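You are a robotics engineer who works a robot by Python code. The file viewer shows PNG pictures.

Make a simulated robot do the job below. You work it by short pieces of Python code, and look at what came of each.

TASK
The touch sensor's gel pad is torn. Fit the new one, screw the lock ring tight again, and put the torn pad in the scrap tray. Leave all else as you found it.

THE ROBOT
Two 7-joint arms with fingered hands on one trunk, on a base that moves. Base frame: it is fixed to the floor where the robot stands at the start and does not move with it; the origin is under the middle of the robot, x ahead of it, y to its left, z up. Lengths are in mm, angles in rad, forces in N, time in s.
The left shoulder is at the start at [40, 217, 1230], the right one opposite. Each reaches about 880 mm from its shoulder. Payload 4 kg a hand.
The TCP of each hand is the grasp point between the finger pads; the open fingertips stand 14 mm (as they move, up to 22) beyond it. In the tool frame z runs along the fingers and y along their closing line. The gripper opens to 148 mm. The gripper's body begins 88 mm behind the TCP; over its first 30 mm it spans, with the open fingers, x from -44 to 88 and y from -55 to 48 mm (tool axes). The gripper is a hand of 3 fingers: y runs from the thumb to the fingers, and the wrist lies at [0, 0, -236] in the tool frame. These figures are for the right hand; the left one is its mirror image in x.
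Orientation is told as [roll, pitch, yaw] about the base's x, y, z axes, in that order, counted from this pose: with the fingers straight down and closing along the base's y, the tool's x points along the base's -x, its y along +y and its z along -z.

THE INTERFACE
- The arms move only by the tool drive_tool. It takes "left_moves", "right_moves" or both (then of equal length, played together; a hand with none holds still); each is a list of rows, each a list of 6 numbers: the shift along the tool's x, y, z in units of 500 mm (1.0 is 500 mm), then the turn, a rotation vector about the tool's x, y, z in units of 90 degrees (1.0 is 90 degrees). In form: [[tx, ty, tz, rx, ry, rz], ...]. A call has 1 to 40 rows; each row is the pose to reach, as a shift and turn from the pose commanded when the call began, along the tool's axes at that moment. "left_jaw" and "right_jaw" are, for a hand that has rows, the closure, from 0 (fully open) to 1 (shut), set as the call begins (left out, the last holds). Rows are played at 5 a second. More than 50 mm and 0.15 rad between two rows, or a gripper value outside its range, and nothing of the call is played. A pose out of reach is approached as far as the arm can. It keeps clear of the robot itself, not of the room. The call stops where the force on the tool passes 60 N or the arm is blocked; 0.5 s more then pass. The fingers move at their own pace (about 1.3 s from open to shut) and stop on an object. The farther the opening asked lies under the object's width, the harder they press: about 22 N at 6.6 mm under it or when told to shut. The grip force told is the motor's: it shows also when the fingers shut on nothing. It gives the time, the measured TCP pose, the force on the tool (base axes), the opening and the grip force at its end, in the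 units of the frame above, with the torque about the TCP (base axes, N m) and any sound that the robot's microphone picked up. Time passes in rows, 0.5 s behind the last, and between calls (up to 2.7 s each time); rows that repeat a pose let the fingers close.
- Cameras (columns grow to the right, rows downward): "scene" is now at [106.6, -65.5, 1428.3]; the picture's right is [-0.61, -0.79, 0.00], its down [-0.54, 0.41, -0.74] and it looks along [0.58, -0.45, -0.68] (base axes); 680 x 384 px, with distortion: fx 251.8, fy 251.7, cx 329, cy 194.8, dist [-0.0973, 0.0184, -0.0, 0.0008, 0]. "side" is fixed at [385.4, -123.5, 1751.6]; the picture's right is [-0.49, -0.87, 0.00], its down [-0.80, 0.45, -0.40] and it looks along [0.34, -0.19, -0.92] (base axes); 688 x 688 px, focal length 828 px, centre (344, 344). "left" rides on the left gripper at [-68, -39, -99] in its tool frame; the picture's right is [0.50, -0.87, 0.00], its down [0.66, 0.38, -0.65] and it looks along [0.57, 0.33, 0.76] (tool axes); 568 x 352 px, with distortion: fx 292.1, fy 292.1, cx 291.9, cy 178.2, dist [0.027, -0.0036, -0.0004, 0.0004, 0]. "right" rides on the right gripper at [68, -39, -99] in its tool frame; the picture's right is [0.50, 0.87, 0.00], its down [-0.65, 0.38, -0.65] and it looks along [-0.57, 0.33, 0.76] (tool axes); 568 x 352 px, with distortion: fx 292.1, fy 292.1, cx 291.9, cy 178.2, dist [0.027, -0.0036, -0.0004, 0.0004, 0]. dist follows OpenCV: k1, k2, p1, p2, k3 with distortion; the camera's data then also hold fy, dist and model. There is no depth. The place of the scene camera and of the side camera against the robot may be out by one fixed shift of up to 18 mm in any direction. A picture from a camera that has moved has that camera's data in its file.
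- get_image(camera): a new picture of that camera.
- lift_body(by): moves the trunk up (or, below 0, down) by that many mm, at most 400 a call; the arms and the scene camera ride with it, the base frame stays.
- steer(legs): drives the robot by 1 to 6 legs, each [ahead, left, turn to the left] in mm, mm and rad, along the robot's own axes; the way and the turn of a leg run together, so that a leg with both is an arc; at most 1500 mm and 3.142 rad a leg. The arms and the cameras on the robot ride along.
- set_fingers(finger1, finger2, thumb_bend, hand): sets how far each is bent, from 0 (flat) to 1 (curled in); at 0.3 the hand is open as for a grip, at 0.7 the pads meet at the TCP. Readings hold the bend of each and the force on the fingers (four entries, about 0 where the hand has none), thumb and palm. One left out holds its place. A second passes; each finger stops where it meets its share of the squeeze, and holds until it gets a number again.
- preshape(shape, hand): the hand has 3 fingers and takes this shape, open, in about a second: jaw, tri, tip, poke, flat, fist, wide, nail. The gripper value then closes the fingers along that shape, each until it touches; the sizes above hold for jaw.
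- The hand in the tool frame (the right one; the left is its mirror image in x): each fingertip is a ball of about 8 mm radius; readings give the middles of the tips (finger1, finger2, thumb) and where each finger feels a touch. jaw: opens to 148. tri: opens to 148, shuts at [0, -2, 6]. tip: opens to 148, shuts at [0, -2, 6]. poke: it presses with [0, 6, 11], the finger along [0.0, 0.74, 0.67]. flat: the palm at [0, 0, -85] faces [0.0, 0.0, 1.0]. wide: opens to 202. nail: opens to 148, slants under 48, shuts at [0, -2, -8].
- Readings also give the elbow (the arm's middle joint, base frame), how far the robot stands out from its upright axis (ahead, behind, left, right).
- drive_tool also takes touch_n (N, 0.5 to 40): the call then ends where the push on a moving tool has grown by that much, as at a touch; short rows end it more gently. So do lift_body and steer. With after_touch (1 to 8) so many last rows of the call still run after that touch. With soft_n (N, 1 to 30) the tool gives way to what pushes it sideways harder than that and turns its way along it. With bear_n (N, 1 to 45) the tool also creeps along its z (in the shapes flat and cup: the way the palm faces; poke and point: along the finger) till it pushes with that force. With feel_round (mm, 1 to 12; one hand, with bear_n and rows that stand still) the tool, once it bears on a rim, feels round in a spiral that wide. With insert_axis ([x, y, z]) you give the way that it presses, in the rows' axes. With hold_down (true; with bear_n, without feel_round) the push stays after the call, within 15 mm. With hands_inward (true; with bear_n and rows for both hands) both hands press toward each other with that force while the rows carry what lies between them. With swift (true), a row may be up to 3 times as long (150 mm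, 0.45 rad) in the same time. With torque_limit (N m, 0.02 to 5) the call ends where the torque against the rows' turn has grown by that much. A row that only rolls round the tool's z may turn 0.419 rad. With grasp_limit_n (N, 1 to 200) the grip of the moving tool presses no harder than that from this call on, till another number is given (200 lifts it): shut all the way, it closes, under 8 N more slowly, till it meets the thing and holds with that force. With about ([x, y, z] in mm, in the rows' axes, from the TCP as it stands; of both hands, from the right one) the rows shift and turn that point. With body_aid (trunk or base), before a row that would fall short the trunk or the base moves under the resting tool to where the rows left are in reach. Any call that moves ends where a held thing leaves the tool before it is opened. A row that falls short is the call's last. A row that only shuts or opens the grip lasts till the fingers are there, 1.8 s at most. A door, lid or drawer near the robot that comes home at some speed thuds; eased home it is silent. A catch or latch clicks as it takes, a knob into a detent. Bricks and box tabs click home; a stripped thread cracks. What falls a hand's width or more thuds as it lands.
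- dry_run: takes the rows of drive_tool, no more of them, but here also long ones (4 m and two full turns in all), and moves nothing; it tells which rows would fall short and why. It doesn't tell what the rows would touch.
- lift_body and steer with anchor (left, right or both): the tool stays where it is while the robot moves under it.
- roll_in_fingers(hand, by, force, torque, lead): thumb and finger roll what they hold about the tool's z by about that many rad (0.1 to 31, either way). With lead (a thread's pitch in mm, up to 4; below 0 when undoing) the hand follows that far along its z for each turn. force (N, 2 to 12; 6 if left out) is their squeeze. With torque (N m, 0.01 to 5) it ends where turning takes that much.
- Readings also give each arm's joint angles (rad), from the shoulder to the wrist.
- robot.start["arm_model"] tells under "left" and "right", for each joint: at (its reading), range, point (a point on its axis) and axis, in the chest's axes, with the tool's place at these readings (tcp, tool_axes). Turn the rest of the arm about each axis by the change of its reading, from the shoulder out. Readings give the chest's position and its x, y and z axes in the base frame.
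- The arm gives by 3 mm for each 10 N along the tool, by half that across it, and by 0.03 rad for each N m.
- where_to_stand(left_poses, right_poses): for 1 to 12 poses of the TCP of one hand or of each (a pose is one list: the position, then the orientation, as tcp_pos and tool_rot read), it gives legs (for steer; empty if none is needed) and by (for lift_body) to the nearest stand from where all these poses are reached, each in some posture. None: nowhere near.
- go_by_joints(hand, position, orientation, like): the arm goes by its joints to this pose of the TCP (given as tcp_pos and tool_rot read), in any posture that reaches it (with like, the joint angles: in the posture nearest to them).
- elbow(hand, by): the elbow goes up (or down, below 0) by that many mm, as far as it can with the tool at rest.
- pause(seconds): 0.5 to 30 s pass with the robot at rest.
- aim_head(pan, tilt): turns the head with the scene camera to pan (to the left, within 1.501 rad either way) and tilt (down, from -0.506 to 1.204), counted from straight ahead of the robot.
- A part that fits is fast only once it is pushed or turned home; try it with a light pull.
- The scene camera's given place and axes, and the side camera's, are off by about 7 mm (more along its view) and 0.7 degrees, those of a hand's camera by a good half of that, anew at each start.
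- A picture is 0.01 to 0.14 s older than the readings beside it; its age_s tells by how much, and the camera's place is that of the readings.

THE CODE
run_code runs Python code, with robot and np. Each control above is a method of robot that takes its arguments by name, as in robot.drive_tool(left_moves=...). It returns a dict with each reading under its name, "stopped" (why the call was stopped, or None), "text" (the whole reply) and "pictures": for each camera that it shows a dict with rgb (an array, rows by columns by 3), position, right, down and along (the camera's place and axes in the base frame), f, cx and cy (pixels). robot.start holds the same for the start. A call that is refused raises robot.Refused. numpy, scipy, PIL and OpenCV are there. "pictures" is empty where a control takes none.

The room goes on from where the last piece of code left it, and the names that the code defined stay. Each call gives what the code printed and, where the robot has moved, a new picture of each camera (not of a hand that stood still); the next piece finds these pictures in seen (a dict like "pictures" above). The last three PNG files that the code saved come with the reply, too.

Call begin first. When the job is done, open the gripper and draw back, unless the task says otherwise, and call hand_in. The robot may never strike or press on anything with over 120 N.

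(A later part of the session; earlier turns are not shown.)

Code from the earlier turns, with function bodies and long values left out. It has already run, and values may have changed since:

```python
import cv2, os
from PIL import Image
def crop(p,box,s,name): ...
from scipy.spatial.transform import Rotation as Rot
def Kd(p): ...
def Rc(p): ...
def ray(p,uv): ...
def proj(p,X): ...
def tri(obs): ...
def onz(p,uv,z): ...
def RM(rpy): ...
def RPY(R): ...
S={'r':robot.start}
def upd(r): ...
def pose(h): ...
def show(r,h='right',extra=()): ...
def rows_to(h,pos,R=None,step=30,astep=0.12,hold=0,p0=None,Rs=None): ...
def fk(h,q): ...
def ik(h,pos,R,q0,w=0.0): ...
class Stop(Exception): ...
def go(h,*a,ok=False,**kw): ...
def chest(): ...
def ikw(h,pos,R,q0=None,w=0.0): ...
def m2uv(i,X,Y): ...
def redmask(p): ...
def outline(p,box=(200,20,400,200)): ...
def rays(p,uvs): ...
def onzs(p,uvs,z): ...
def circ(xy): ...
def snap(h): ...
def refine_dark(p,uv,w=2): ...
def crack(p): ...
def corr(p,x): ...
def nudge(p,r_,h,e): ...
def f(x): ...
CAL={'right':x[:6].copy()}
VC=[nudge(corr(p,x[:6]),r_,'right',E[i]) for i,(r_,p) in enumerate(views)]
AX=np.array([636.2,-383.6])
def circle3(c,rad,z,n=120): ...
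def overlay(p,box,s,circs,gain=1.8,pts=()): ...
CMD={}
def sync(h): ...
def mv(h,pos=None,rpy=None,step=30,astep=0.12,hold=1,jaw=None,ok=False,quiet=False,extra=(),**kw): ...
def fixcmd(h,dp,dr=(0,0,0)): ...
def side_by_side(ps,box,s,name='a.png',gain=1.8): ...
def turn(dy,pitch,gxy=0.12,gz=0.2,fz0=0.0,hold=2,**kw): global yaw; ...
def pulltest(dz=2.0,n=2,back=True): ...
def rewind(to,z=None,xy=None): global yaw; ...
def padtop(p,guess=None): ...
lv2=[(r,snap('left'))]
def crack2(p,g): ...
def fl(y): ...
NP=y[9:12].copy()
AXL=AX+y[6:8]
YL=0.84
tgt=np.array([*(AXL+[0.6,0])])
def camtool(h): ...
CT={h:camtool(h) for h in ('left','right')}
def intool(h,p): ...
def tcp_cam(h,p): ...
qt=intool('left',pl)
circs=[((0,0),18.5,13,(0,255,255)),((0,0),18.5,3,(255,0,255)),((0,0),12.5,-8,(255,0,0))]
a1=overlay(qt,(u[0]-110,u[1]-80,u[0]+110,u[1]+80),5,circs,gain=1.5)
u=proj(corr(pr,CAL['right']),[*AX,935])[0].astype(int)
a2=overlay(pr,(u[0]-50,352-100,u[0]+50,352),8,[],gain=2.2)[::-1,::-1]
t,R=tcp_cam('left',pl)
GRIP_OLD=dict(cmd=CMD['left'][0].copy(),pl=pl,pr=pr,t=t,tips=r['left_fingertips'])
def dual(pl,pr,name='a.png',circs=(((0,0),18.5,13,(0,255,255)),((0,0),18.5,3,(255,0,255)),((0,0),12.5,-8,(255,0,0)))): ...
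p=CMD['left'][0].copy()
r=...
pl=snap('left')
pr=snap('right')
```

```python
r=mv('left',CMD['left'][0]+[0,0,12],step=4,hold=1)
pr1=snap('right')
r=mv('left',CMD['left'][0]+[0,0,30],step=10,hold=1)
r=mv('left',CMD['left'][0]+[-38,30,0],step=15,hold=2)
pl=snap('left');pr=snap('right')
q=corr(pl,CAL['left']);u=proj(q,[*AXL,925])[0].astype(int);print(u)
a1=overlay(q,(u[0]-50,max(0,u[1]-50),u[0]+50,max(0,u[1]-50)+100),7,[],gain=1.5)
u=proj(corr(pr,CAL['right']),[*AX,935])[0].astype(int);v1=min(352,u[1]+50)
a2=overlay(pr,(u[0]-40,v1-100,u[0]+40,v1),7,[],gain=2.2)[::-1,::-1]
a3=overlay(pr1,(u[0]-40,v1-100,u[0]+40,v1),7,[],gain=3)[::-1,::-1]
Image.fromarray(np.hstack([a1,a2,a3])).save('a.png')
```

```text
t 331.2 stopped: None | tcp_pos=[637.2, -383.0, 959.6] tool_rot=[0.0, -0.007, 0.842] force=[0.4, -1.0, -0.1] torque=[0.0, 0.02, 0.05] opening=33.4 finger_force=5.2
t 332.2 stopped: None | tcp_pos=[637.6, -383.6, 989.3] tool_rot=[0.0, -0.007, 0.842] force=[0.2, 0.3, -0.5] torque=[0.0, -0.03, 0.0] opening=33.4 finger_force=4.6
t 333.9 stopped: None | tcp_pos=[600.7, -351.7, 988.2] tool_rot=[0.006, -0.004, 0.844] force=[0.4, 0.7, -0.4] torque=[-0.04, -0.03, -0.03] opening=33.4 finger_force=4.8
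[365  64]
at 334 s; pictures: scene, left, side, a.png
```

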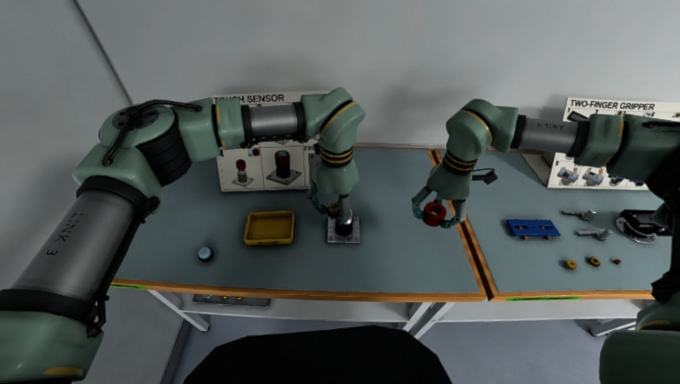

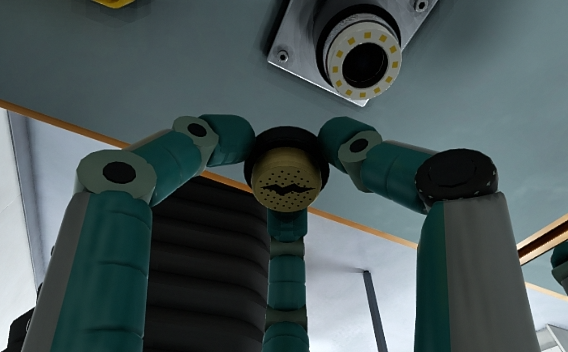

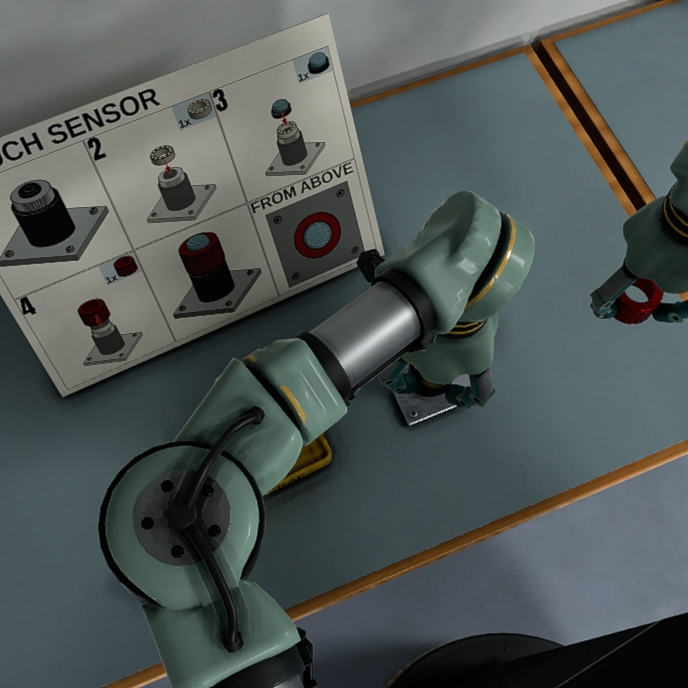

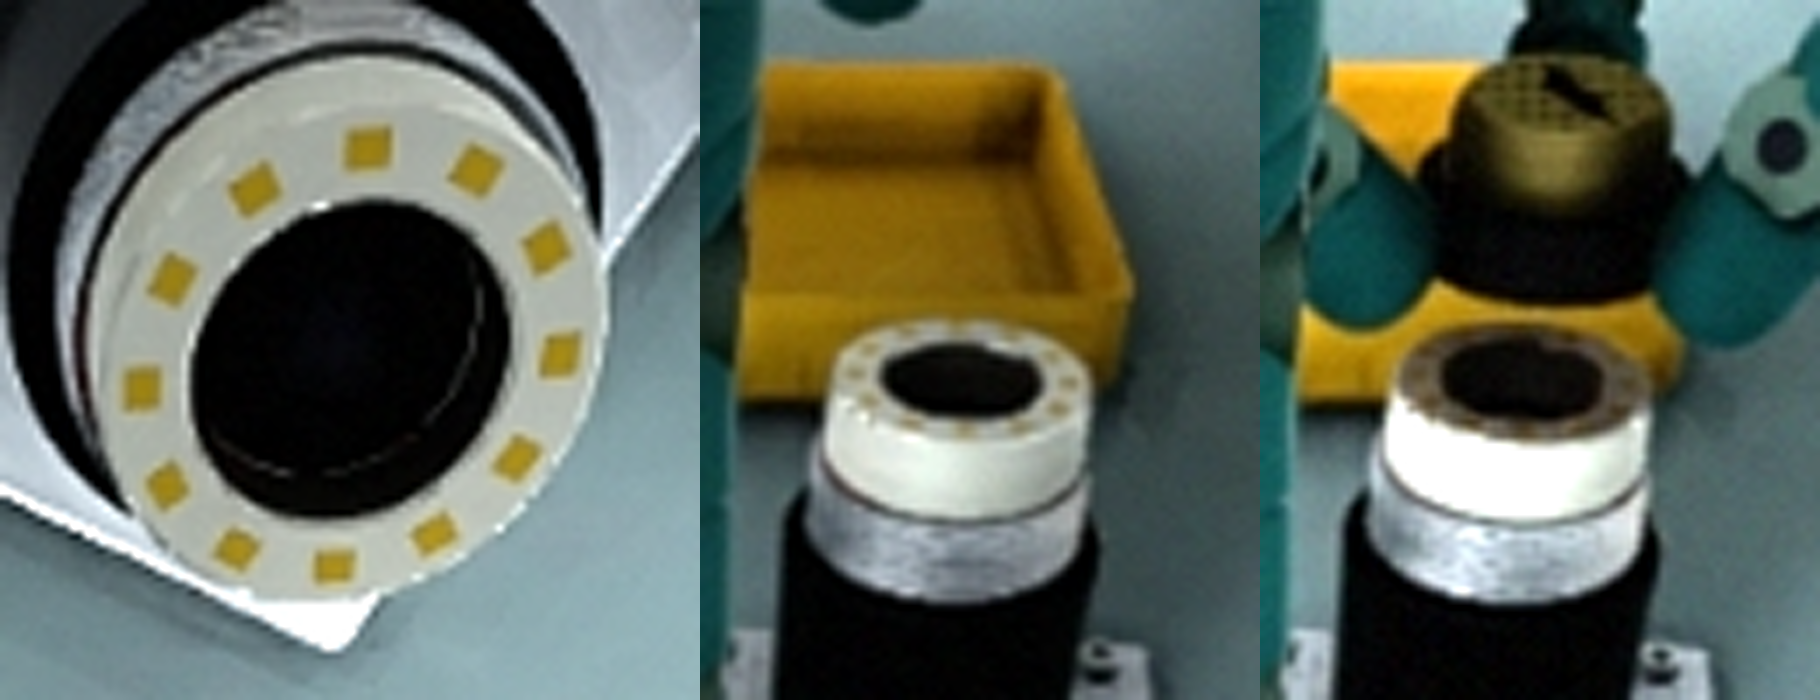

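```python
def leds(p,g):
    a=np.asarray(p['rgb']).astype(float);yy,xx=np.mgrid[:a.shape[0],:a.shape[1]]
    m=((a[...,0]>80)&(a[...,0]-a[...,2]>45)&(np.hypot(xx-g[0],yy-g[1])<48)).astype(np.uint8)
    n,lab,st,ce=cv2.connectedComponentsWithStats(m);return ce[1:][st[1:,4]>5]
LV=[(S['r'],pl)]
for pos,yw in [([650,-335,990],0.84),([636,-335,990],2.0),([592,-372,990],2.0)]:
    r=mv('left',pos,[0,0,yw],step=15,hold=2,quiet=True);LV.append((r,snap('left')))
for z in (926,928,930):
    for r_,p in LV:
        q=corr(p,CAL['left']);c=leds(p,proj(q,[*AXL,928])[0])
        if len(c)>4:
            cc,rr,sd=circ(onzs(q,c,z)[:,:2]);print(z,len(c),cc.round(2),round(rr,2),round(sd,2))
r=mv('left',[650,-175,1000],[0,0,1.57],step=20,hold=2)
pt=snap('left')
Image.fromarray(np.vstack([np.hstack([np.asarray(p['rgb']) for _,p in LV[:2]]),np.hstack([np.asarray(p['rgb']) for _,p in LV[2:]])])).save('a.png')
Image.fromarray(np.hstack([overlay(VC[12],(360,80,510,230),5,[]),overlay(VC[7],(90,90,240,240),5,[])])).save('b.png')
```

```text
926 12 [ 635.72 -381.95] 15.86 0.03
926 7 [ 637.16 -384.85] 15.93 0.07
928 12 [ 636.23 -381.29] 15.67 0.03
928 7 [ 636.73 -383.69] 15.74 0.07
930 12 [ 636.75 -380.63] 15.47 0.03
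930 7 [ 636.3  -382.54] 15.54 0.06
t 342.7 stopped: None | tcp_pos=[648.5, -173.1, 1000.4] tool_rot=[-0.005, 0.001, 1.571] force=[0.4, -0.4, -0.3] torque=[-0.01, 0.01, 0.03] opening=33.6 finger_force=4.8
at 343 s; pictures: scene, left, side, a.png, b.png
```

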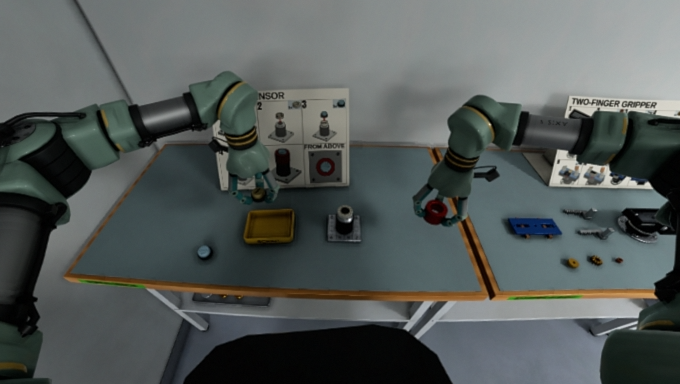

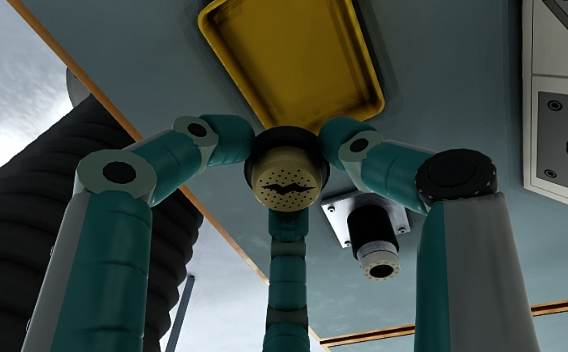

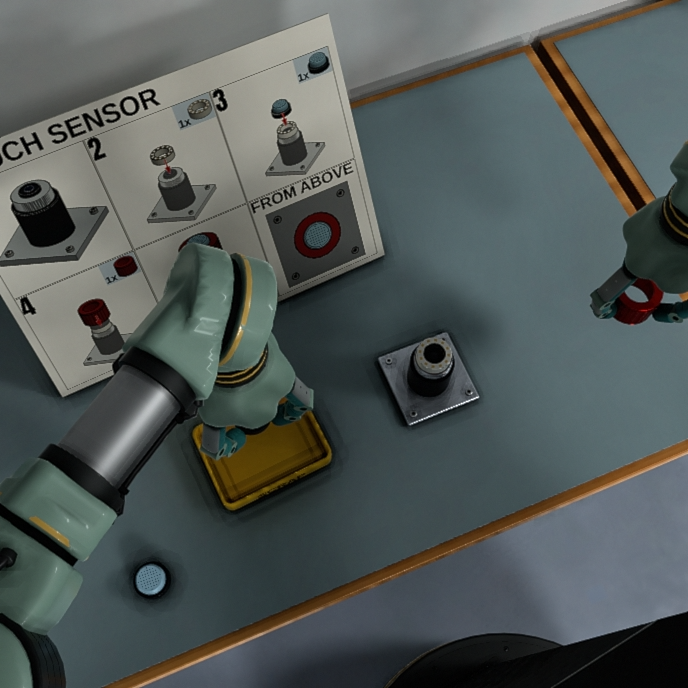

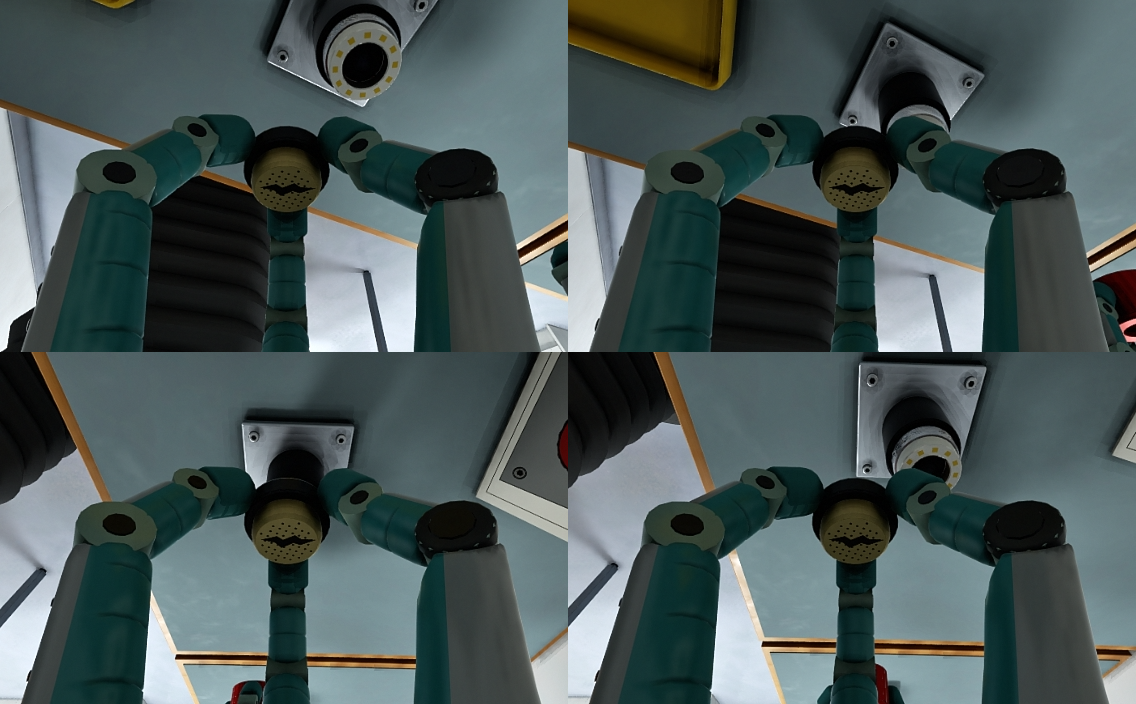

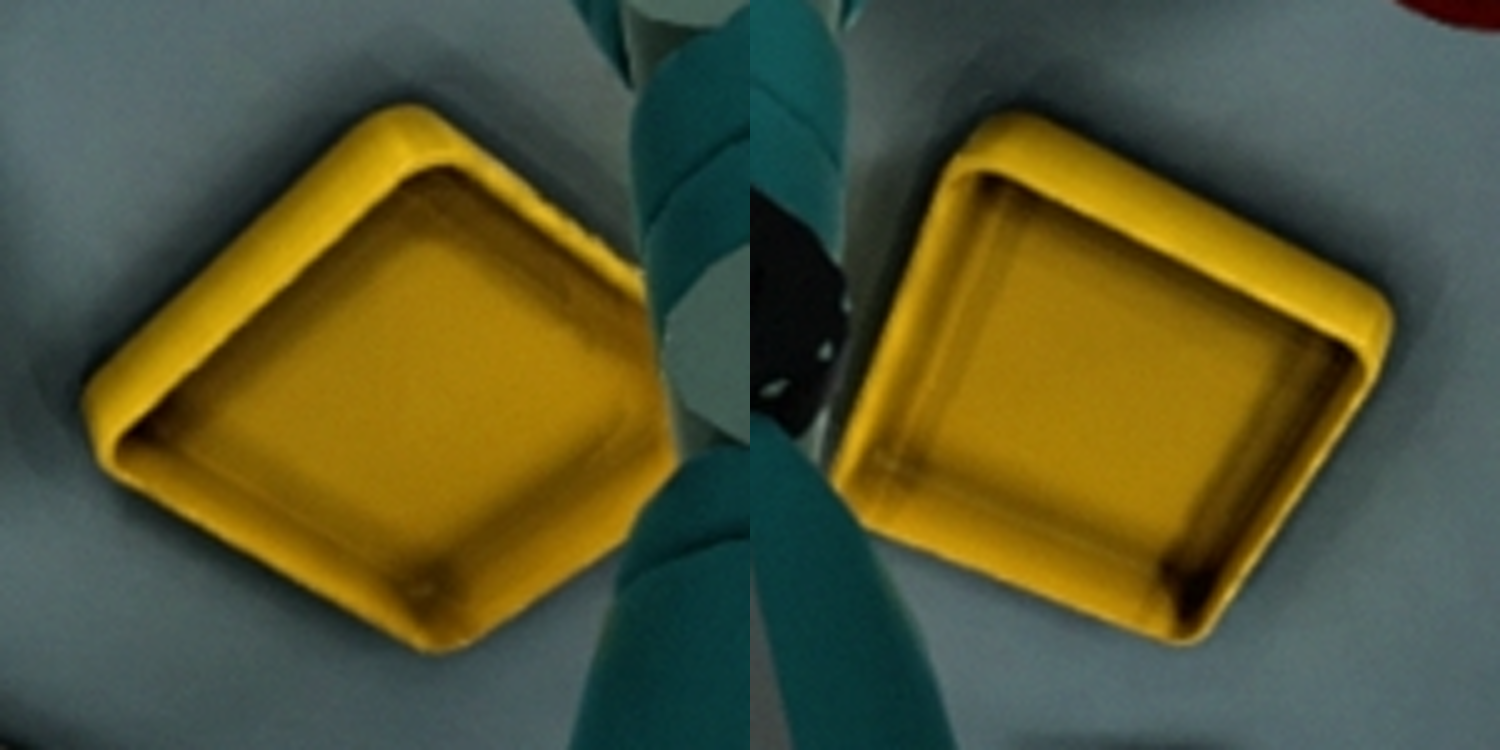

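```python
qt_=corr(pt,CAL['left'])
c1=tri([(VC[12],(447.6,112.8)),(VC[7],(212,161))]);c2=tri([(VC[12],(382.2,171.6)),(VC[7],(134.6,124)),(qt_,(381,107))]);print(c1,c2)
zr=c2[0][2]
print(onz(VC[12],(447,209.2),zr),onz(VC[7],(177.2,217.6),zr),onz(qt_,(201,17),zr))
```

```text
(array([ 608.3, -233.1,  871.3]), [0.8, 0.8]) (array([ 698.7, -238.9,  874.1]), [0.6, 1.5, 0.9])
[ 705.52624917 -121.23482495  874.1       ] [ 611.73228359 -116.22401523  874.1       ] [ 615.42704712 -113.32570535  874.1       ]
at 343 s; pictures: none, as the robot has not moved
```

```python
qt=intool('left',pt)
for uv,sg in (((197,130),1),((119,173),1),((359,146),-1),((463,180),-1)):
    o,v=ray(qt,uv)
    for s_ in (1,-1):
        d=np.array([s_*np.cos(np.pi/6),np.sin(np.pi/6),0]);n=np.array([-d[1],d[0],0]);n=n*np.sign(n@o)
        t=(9-n@o)/(n@v);X=o+t*v
        if X@d>15: print(uv,s_,'radial',round(X@d,1),'z',round(X[2],1))
r=mv('left',[647,-177,905],[0,0,1.52],step=20,hold=1)
r=mv('left',[647,-177,860],step=3,hold=0,touch_n=2,ok=True,extra=('finger forces',))
print(r['text'])
```

```text
(197, 130) -1 radial 40.9 z -9.4
(119, 173) -1 radial 52.9 z -40.5
t 344.1 stopped: None | tcp_pos=[647.0, -174.2, 906.0] tool_rot=[0.002, -0.003, 1.519] force=[-0.3, 0.5, 0.2] torque=[-0.04, -0.03, 0.01] opening=33.6 finger_force=4.7
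t 347.4 stopped: stopped in row 14 (left hand): the force on the tool changed by as much as was asked; the commanded pose now lies on the row's line, as far along as the tool got | tcp_pos=[647.8, -175.9, 869.6] tool_rot=[0.0, -0.001, 1.519] force=[0.3, -0.4, 0.9] torque=[-0.02, 0.01, 0.02] opening=32.7 finger_force=5.2 finger forces=[5.1, 6.8, 0.1, 0.0, 6.1, 0.1]
time: 347.4
left_tcp_pos: [647.8, -175.9, 869.6]
left_tool_rot: [0.0, -0.001, 1.519]
left_force: [0.3, -0.4, 0.9]
left_torque: [-0.02, 0.01, 0.02]
left_opening: 32.7
left_finger_force: 5.2
left_shape: jaw
left_bend: [0.61, 0.61, 0.61]
left_finger forces: [5.1, 6.8, 0.1, 0.0, 6.1, 0.1]
left_fingertips: [[-20.6, 11.7, 6.0], [21.1, 11.4, 6.2], [-0.2, -23.9, 6.0]]
left_touch: [[-16.4, 10.0, 6.2], [17.5, 11.1, 7.5], [0.5, -19.5, 6.5]]
left_joint angles: [1.454, 0.421, -1.723, 1.482, -2.154, 1.628, 0.546]
left_elbow: [488.3, 50.9, 1167.4]
right_tcp_pos: [574.4, -590.1, 975.4]
right_tool_rot: [0.002, -0.008, 0.999]
right_force: [-0.4, -0.4, -1.1]
right_torque: [0.02, 0.05, 0.0]
right_opening: 46.1
right_finger_force: 21.9
right_shape: jaw
right_bend: [0.58, 0.58, 0.58]
right_finger forces: [17.0, 21.4, 0.1, 0.1, 22.2, 0.1]
right_fingertips: [[25.9, 15.4, 5.3], [-27.3, 14.9, 5.2], [-0.3, -31.6, 5.8]]
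right_touch: [[21.8, 12.5, 4.8], [-23.7, 12.6, 5.4], [-1.5, -26.2, 6.7]]
right_joint angles: [1.861, 0.939, -1.976, 1.876, -1.941, 1.611, 0.981]
right_elbow: [372.2, -782.0, 1270.6]
left joints allow a turn about the tool's z of: [3.665, -2.793]
trunk travel left (down, up): [-383.0, 122.0]
robot x, y, heading: [105.5, -285.8, -0.004]
stands out: [609.0, 276.0, 408.0, 572.0]
chest position: [110.7, -288.5, 1212.3]
chest axes: [[1.0, -0.0038, -0.0049], [0.0038, 1.0, 0.001], [0.0049, -0.001, 1.0]]
head pan, tilt: [-0.099, 0.799]
stops so far: 1
stopped in row 14 (left hand): the force on the tool changed by as much as was asked; the commanded pose now lies on the row's line, as far along as the tool got
at 347 s; pictures: scene, left, side
```

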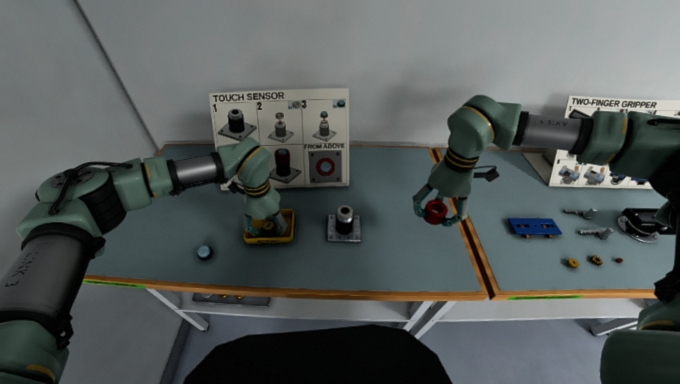

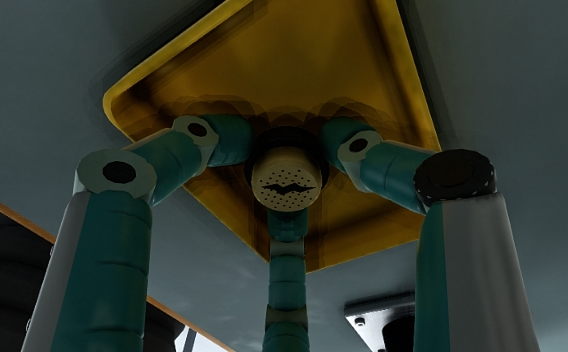

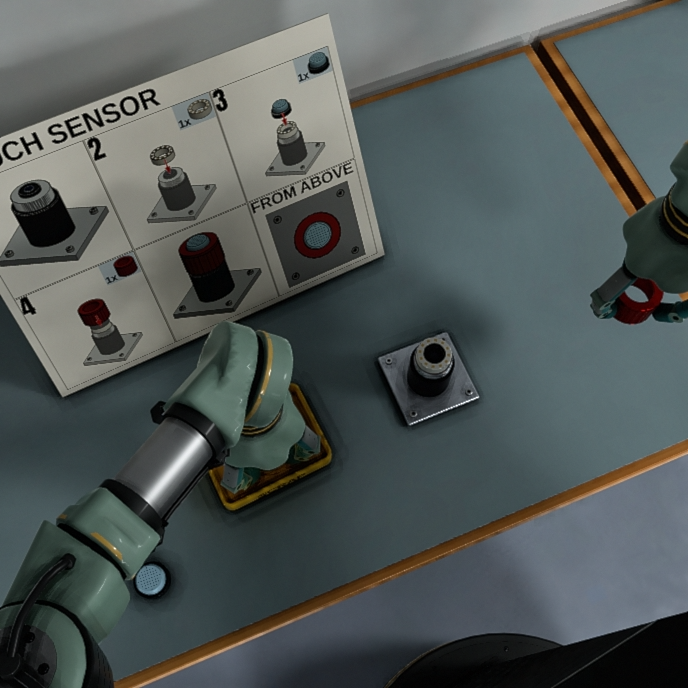

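```python
r=mv('left',hold=4,jaw=0.70,extra=('finger forces','mean force'))
assert r['left_opening']>39
r=mv('left',CMD['left'][0]+[0,0,16],step=4,hold=0)
r=mv('left',CMD['left'][0]+[0,0,60],step=15,hold=1)
pt2=snap('left')
r=mv('left',[*NP[:2],935],[0,0,YL],step=20,hold=1,jaw=0.6)
r=mv('left',[*NP[:2],895],step=10,hold=3,touch_n=3)
pl=snap('left');t,R=tcp_cam('left',pl);print(t.round(1),RPY(R).round(3),CMD['left'][0])
tp=padtop(pl,(288,150));qt=intool('left',pl);print(tp[:2],onz(qt,tp[0],t[2]-NP[2]),onz(corr(pl,CAL['left']),tp[0],NP[2]))
Image.fromarray(np.asarray(pt2['rgb'])).save('a.png')
```

```text
t 349.1 stopped: None | tcp_pos=[646.2, -176.3, 869.3] tool_rot=[0.002, -0.003, 1.519] force=[0.2, 0.2, 2.0] torque=[-0.07, 0.04, 0.0] opening=44.2 finger_force=0.1 finger forces=[0.0, 1.8, 0.1, 0.1, 0.0, 0.0] mean force=[0.0, 0.36, 1.21]
t 350.3 stopped: None | tcp_pos=[646.8, -176.1, 884.3] tool_rot=[0.0, -0.003, 1.519] force=[0.7, 0.2, -1.0] torque=[0.04, -0.03, 0.01] opening=43.5 finger_force=0.1
t 351.7 stopped: None | tcp_pos=[648.0, -175.7, 945.7] tool_rot=[0.002, -0.003, 1.519] force=[-0.3, 0.0, 1.0] torque=[-0.02, -0.02, -0.01] opening=43.5 finger_force=0.1
t 354.7 stopped: None | tcp_pos=[584.1, -8.1, 935.4] tool_rot=[-0.002, -0.004, 0.843] force=[-0.4, -0.9, 0.8] torque=[0.02, -0.03, -0.01] opening=58.6 finger_force=0.0
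t 357.0 stopped: None | tcp_pos=[585.2, -9.1, 893.6] tool_rot=[-0.002, -0.004, 0.843] force=[0.6, 0.4, 1.2] torque=[0.02, 0.02, -0.03] opening=58.6 finger_force=0.0
[586.7  -8.2 894.6] [-0.002 -0.004  0.842] [585.21573406  -7.83585034 895.        ]
(array([286.41477273, 148.16780303]), 44) [-0.49812243  0.55956632 20.88531032] [586.73113188  -7.44059145 873.74003576]
at 357 s; pictures: scene, left, side, a.png
```

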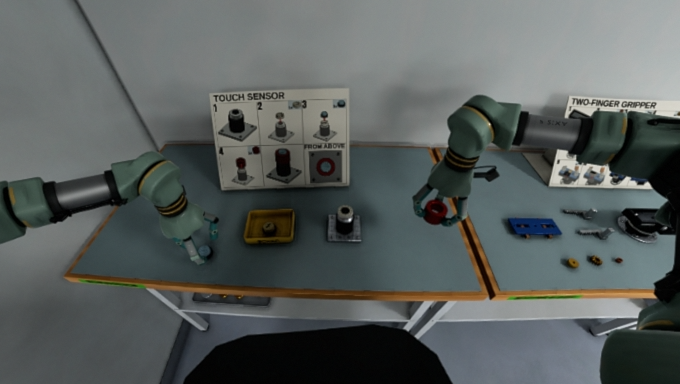

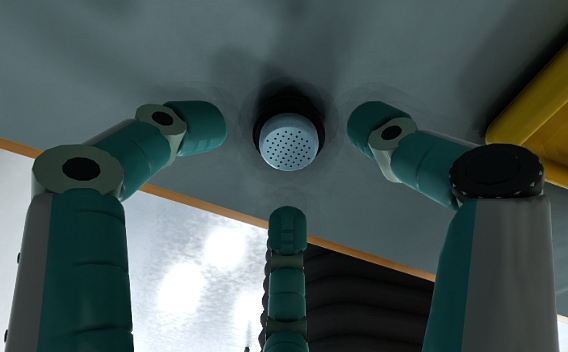

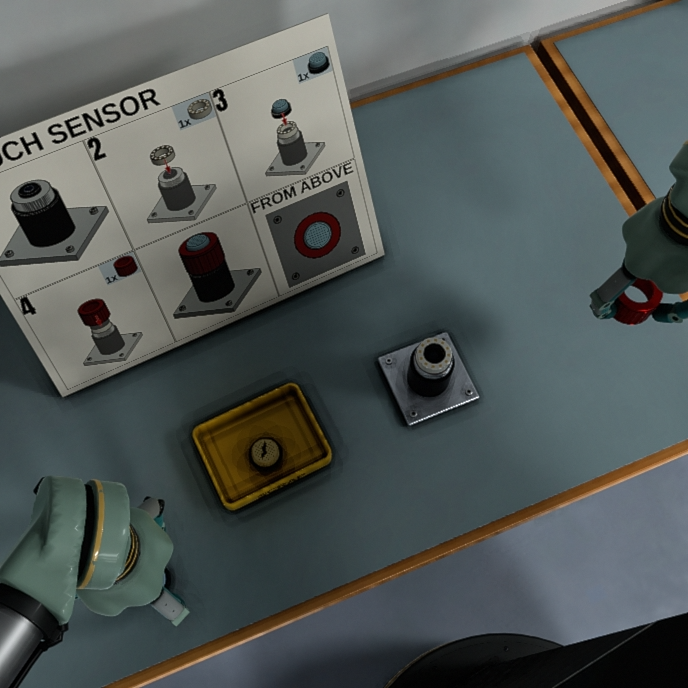

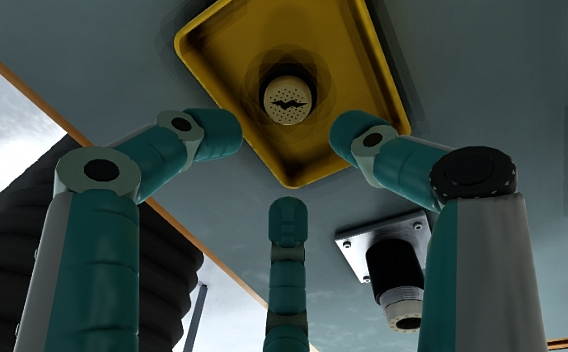

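```python
r=mv('left',[*NP[:2],872],step=8,hold=1,touch_n=2)
c0=CMD['left'][0].copy()
for k in range(14):
    c0[2]-=1
    r=mv('left',c0,hold=2,quiet=True);F=r['left_mean force'];print(c0[2],r['left_tcp_pos'],F,r['left_finger forces'])
    if F[2]>1.2: break
r=mv('left',c0+[0,0,1.8],hold=2,extra=('mean force','finger forces'))
pl=snap('left')
dual(pl,pr)
```

```text
t 358.5 stopped: None | tcp_pos=[585.9, -9.4, 871.3] tool_rot=[-0.002, -0.004, 0.843] force=[-0.6, 0.0, -0.6] torque=[-0.02, -0.01, -0.01] opening=58.6 finger_force=0.1
871.0 [585.7, -8.1, 869.7] [0.05, 0.29, 0.15] [0.0, 0.1, 0.0, 0.0, 0.0, 0.1]
870.0 [584.7, -9.5, 870.2] [0.15, -0.21, -0.33] [0.1, 0.0, 0.0, 0.0, 0.0, 0.1]
869.0 [584.5, -9.4, 867.9] [0.08, -0.02, 0.17] [0.1, 0.1, 0.0, 0.1, 0.1, 0.0]
868.0 [583.4, -8.7, 867.2] [-0.27, -0.01, 0.11] [0.0, 0.0, 0.0, 0.0, 0.0, 0.1]
867.0 [584.5, -9.5, 866.2] [0.13, -0.16, -0.66] [0.0, 0.1, 0.0, 0.0, 0.0, 0.1]
866.0 [585.2, -8.6, 865.5] [-0.54, 0.31, 1.57] [0.0, 1.5, 0.1, 0.1, 0.0, 0.0]
t 363.8 stopped: None | tcp_pos=[584.5, -9.0, 867.3] tool_rot=[-0.002, -0.004, 0.843] force=[0.9, 0.2, -0.5] torque=[0.02, 0.0, 0.05] opening=59.1 finger_force=0.0 mean force=[-0.21, 0.24, 0.21] finger forces=[0.1, 0.0, 0.0, 0.1, 0.1, 0.0]
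at 364 s; pictures: scene, left, side, a.png
```

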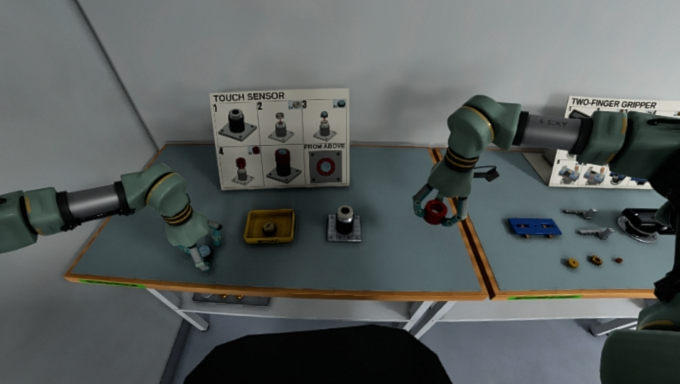

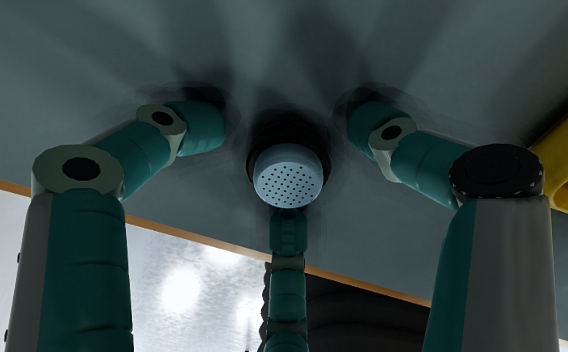

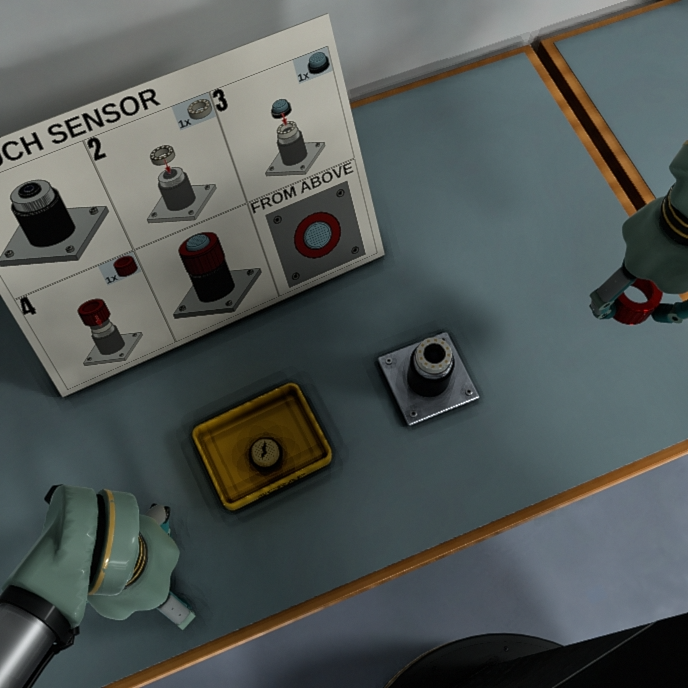

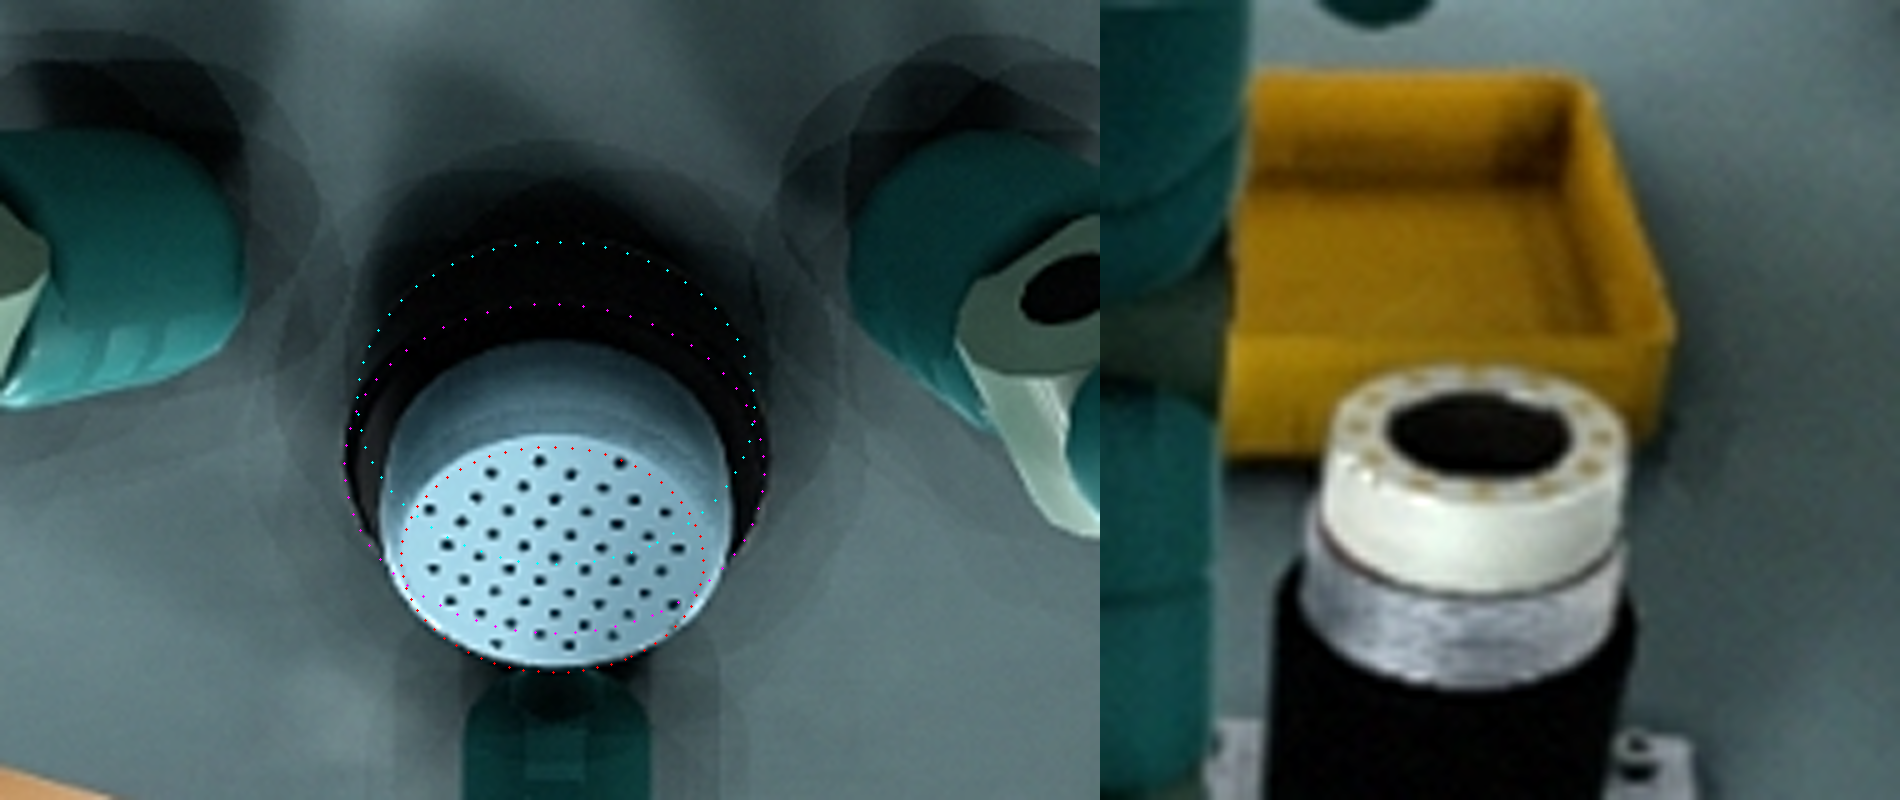

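```python
r=mv('left',CMD['left'][0]+[0,0,-0.7],hold=3,jaw=0.68,extra=('mean force','finger forces'))
r=mv('left',hold=10,jaw=1,grasp_limit_n=5,extra=('fingertips','finger forces','mean force','touch'))
r=mv('left',hold=3,jaw=1,grasp_limit_n=7,quiet=True)
r=mv('left',CMD['left'][0]+[0,0,12],step=3,hold=2,extra=('fingertips','finger forces','mean force','touch'))
pl=snap('left')
qt=intool('left',pl);u=proj(qt,[0,0,0])[0].astype(int)
circs=(((0,0),18.5,13,(0,255,255)),((0,0),18.5,3,(255,0,255)),((0,0),12.5,-8,(255,0,0)))
box=(u[0]-90,u[1]-100,u[0]+90,u[1]+60)
Image.fromarray(np.hstack([overlay(qt,box,5,circs,gain=1.6),overlay(intool('left',pt),box,5,circs,gain=1.6)])).save('a.png')
```

```text
t 365.4 stopped: None | tcp_pos=[584.5, -9.0, 867.3] tool_rot=[-0.002, -0.004, 0.843] force=[-0.2, -0.2, -1.0] torque=[0.04, 0.01, 0.04] opening=48.2 finger_force=0.2 mean force=[-0.21, -0.14, 0.07] finger forces=[0.1, 0.1, 0.0, 0.0, 0.0, 0.1]
t 368.2 stopped: None | tcp_pos=[584.5, -9.0, 867.2] tool_rot=[-0.002, -0.004, 0.843] force=[-0.5, 0.1, -0.1] torque=[0.01, 0.03, -0.01] opening=34.7 finger_force=5.0 fingertips=[[-21.8, 11.2, 6.2], [22.1, 12.1, 6.2], [-0.1, -23.9, 5.3]] finger forces=[4.2, 4.6, 0.0, 0.0, 4.1, 0.0] mean force=[0.0, 0.02, 0.04] touch=[[-15.5, 9.9, 6.3], [15.9, 10.1, 6.4], [-0.3, -18.6, 4.8]]
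t 370.8 stopped: None | tcp_pos=[584.0, -8.2, 878.6] tool_rot=[-0.002, -0.004, 0.843] force=[-1.0, 0.9, -1.1] torque=[0.0, -0.01, -0.03] opening=33.7 finger_force=6.9 fingertips=[[-21.0, 12.5, 6.3], [20.5, 11.5, 6.3], [0.3, -24.0, 6.9]] finger forces=[6.4, 6.4, 0.0, 0.1, 5.4, 0.0] mean force=[-0.58, -0.09, -0.47] touch=[[-16.1, 10.1, 5.6], [15.6, 10.2, 5.9], [-0.2, -17.7, 5.9]]
at 371 s; pictures: scene, left, side, a.png
```

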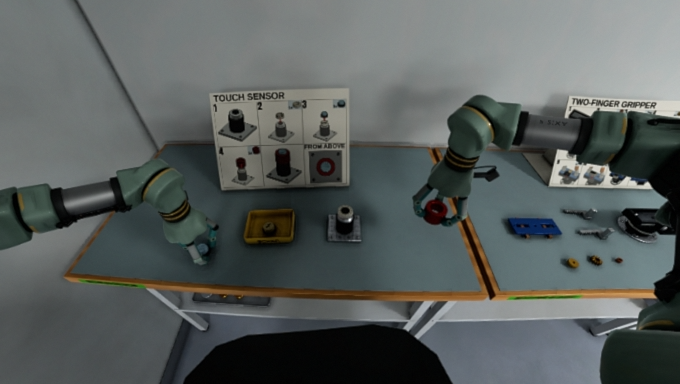

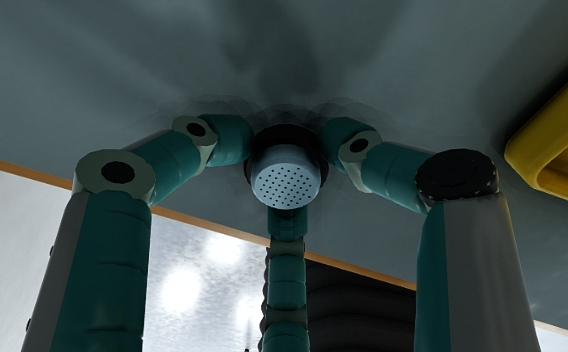

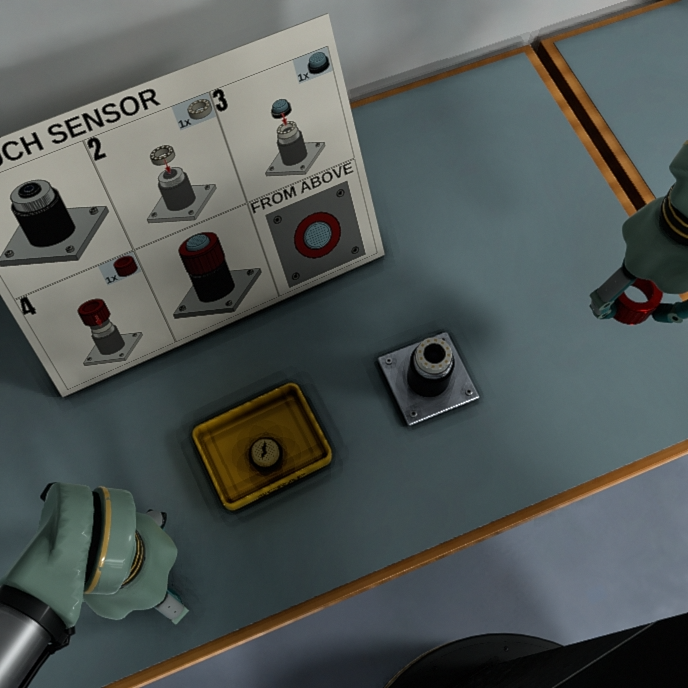

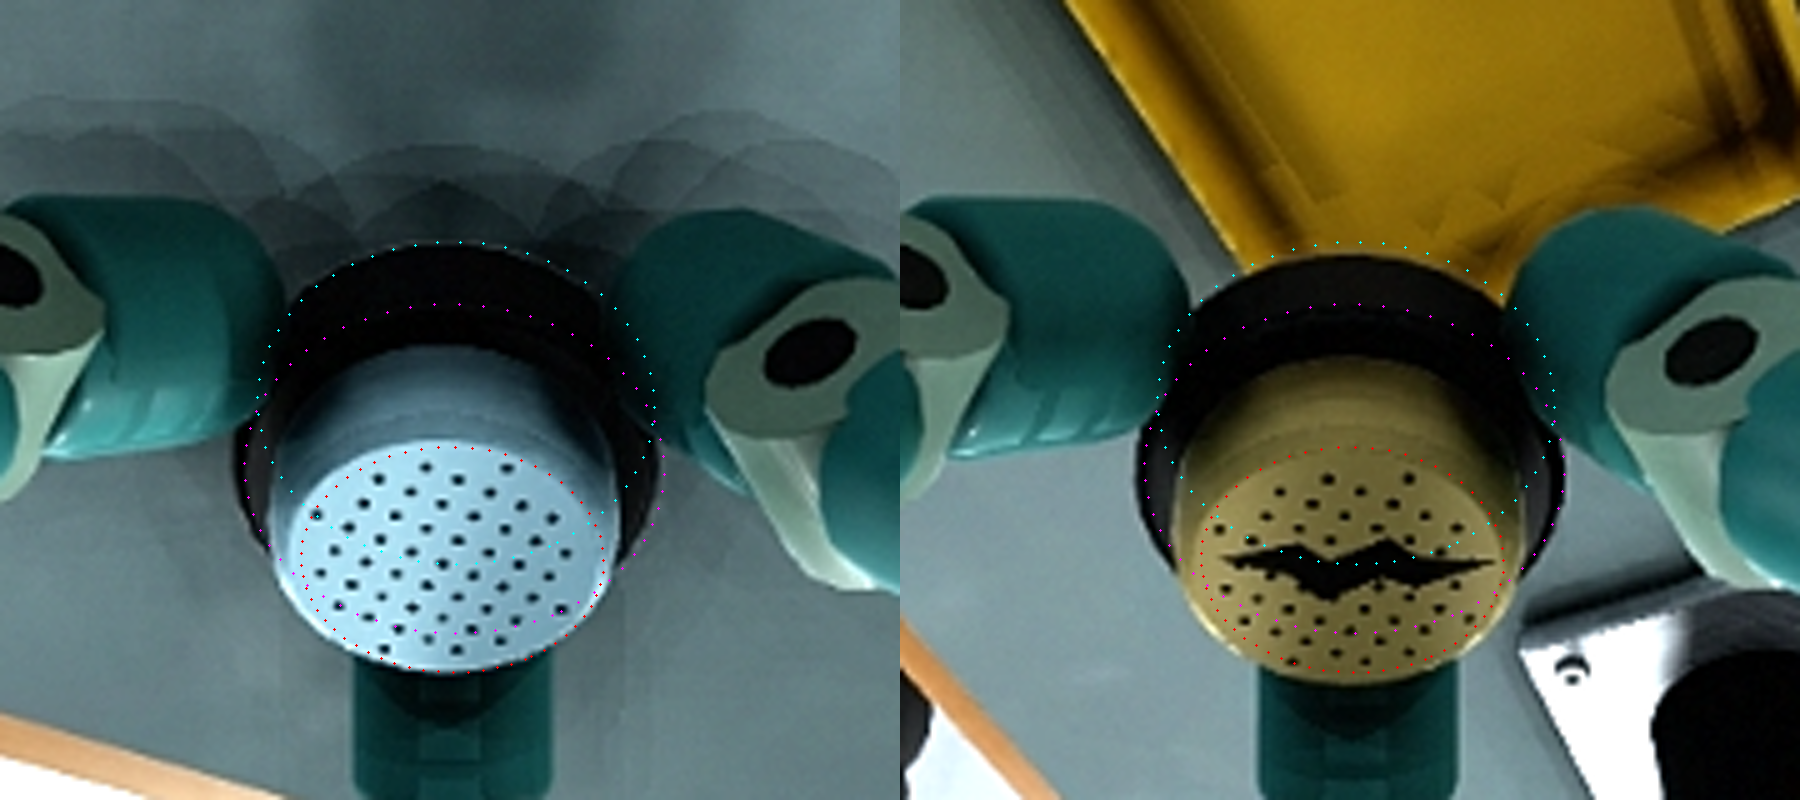

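```python
r=mv('left',[*NP[:2],1000],step=20,hold=0)
g0=GRIP_OLD['cmd']
r=mv('left',[g0[0],g0[1],1000],[0,0,YL],step=20,hold=1)
r=mv('left',[g0[0],g0[1],960],step=8,hold=1,touch_n=2)
r=mv('left',[g0[0],g0[1],951],step=3,hold=3,touch_n=2)
pl=snap('left');pr=snap('right');t,R=tcp_cam('left',pl);print(t.round(1),RPY(R).round(3),'old',GRIP_OLD['t'].round(1))
dual(pl,pr)
```

```text
t 372.8 stopped: None | tcp_pos=[583.7, -9.6, 998.0] tool_rot=[-0.002, -0.004, 0.843] force=[0.1, 0.0, -0.4] torque=[0.0, 0.0, 0.03] opening=33.7 finger_force=6.9
t 377.9 stopped: None | tcp_pos=[637.7, -384.7, 999.3] tool_rot=[-0.003, 0.001, 0.842] force=[-0.5, -0.2, -0.2] torque=[0.0, 0.02, 0.04] opening=33.9 finger_force=6.6
t 380.0 stopped: None | tcp_pos=[636.2, -384.2, 959.2] tool_rot=[-0.003, 0.001, 0.842] force=[-0.3, 0.4, 0.7] torque=[0.01, 0.02, 0.01] opening=33.9 finger_force=7.2
t 381.4 stopped: None | tcp_pos=[638.1, -383.2, 949.6] tool_rot=[-0.003, 0.001, 0.842] force=[0.5, -0.1, -0.1] torque=[0.0, 0.03, 0.01] opening=34.8 finger_force=7.2
[ 637.5 -383.5  949.6] [-0.002  0.001  0.842] old [ 637.9 -381.2  940.7]
at 381 s; pictures: scene, left, side, a.png
```

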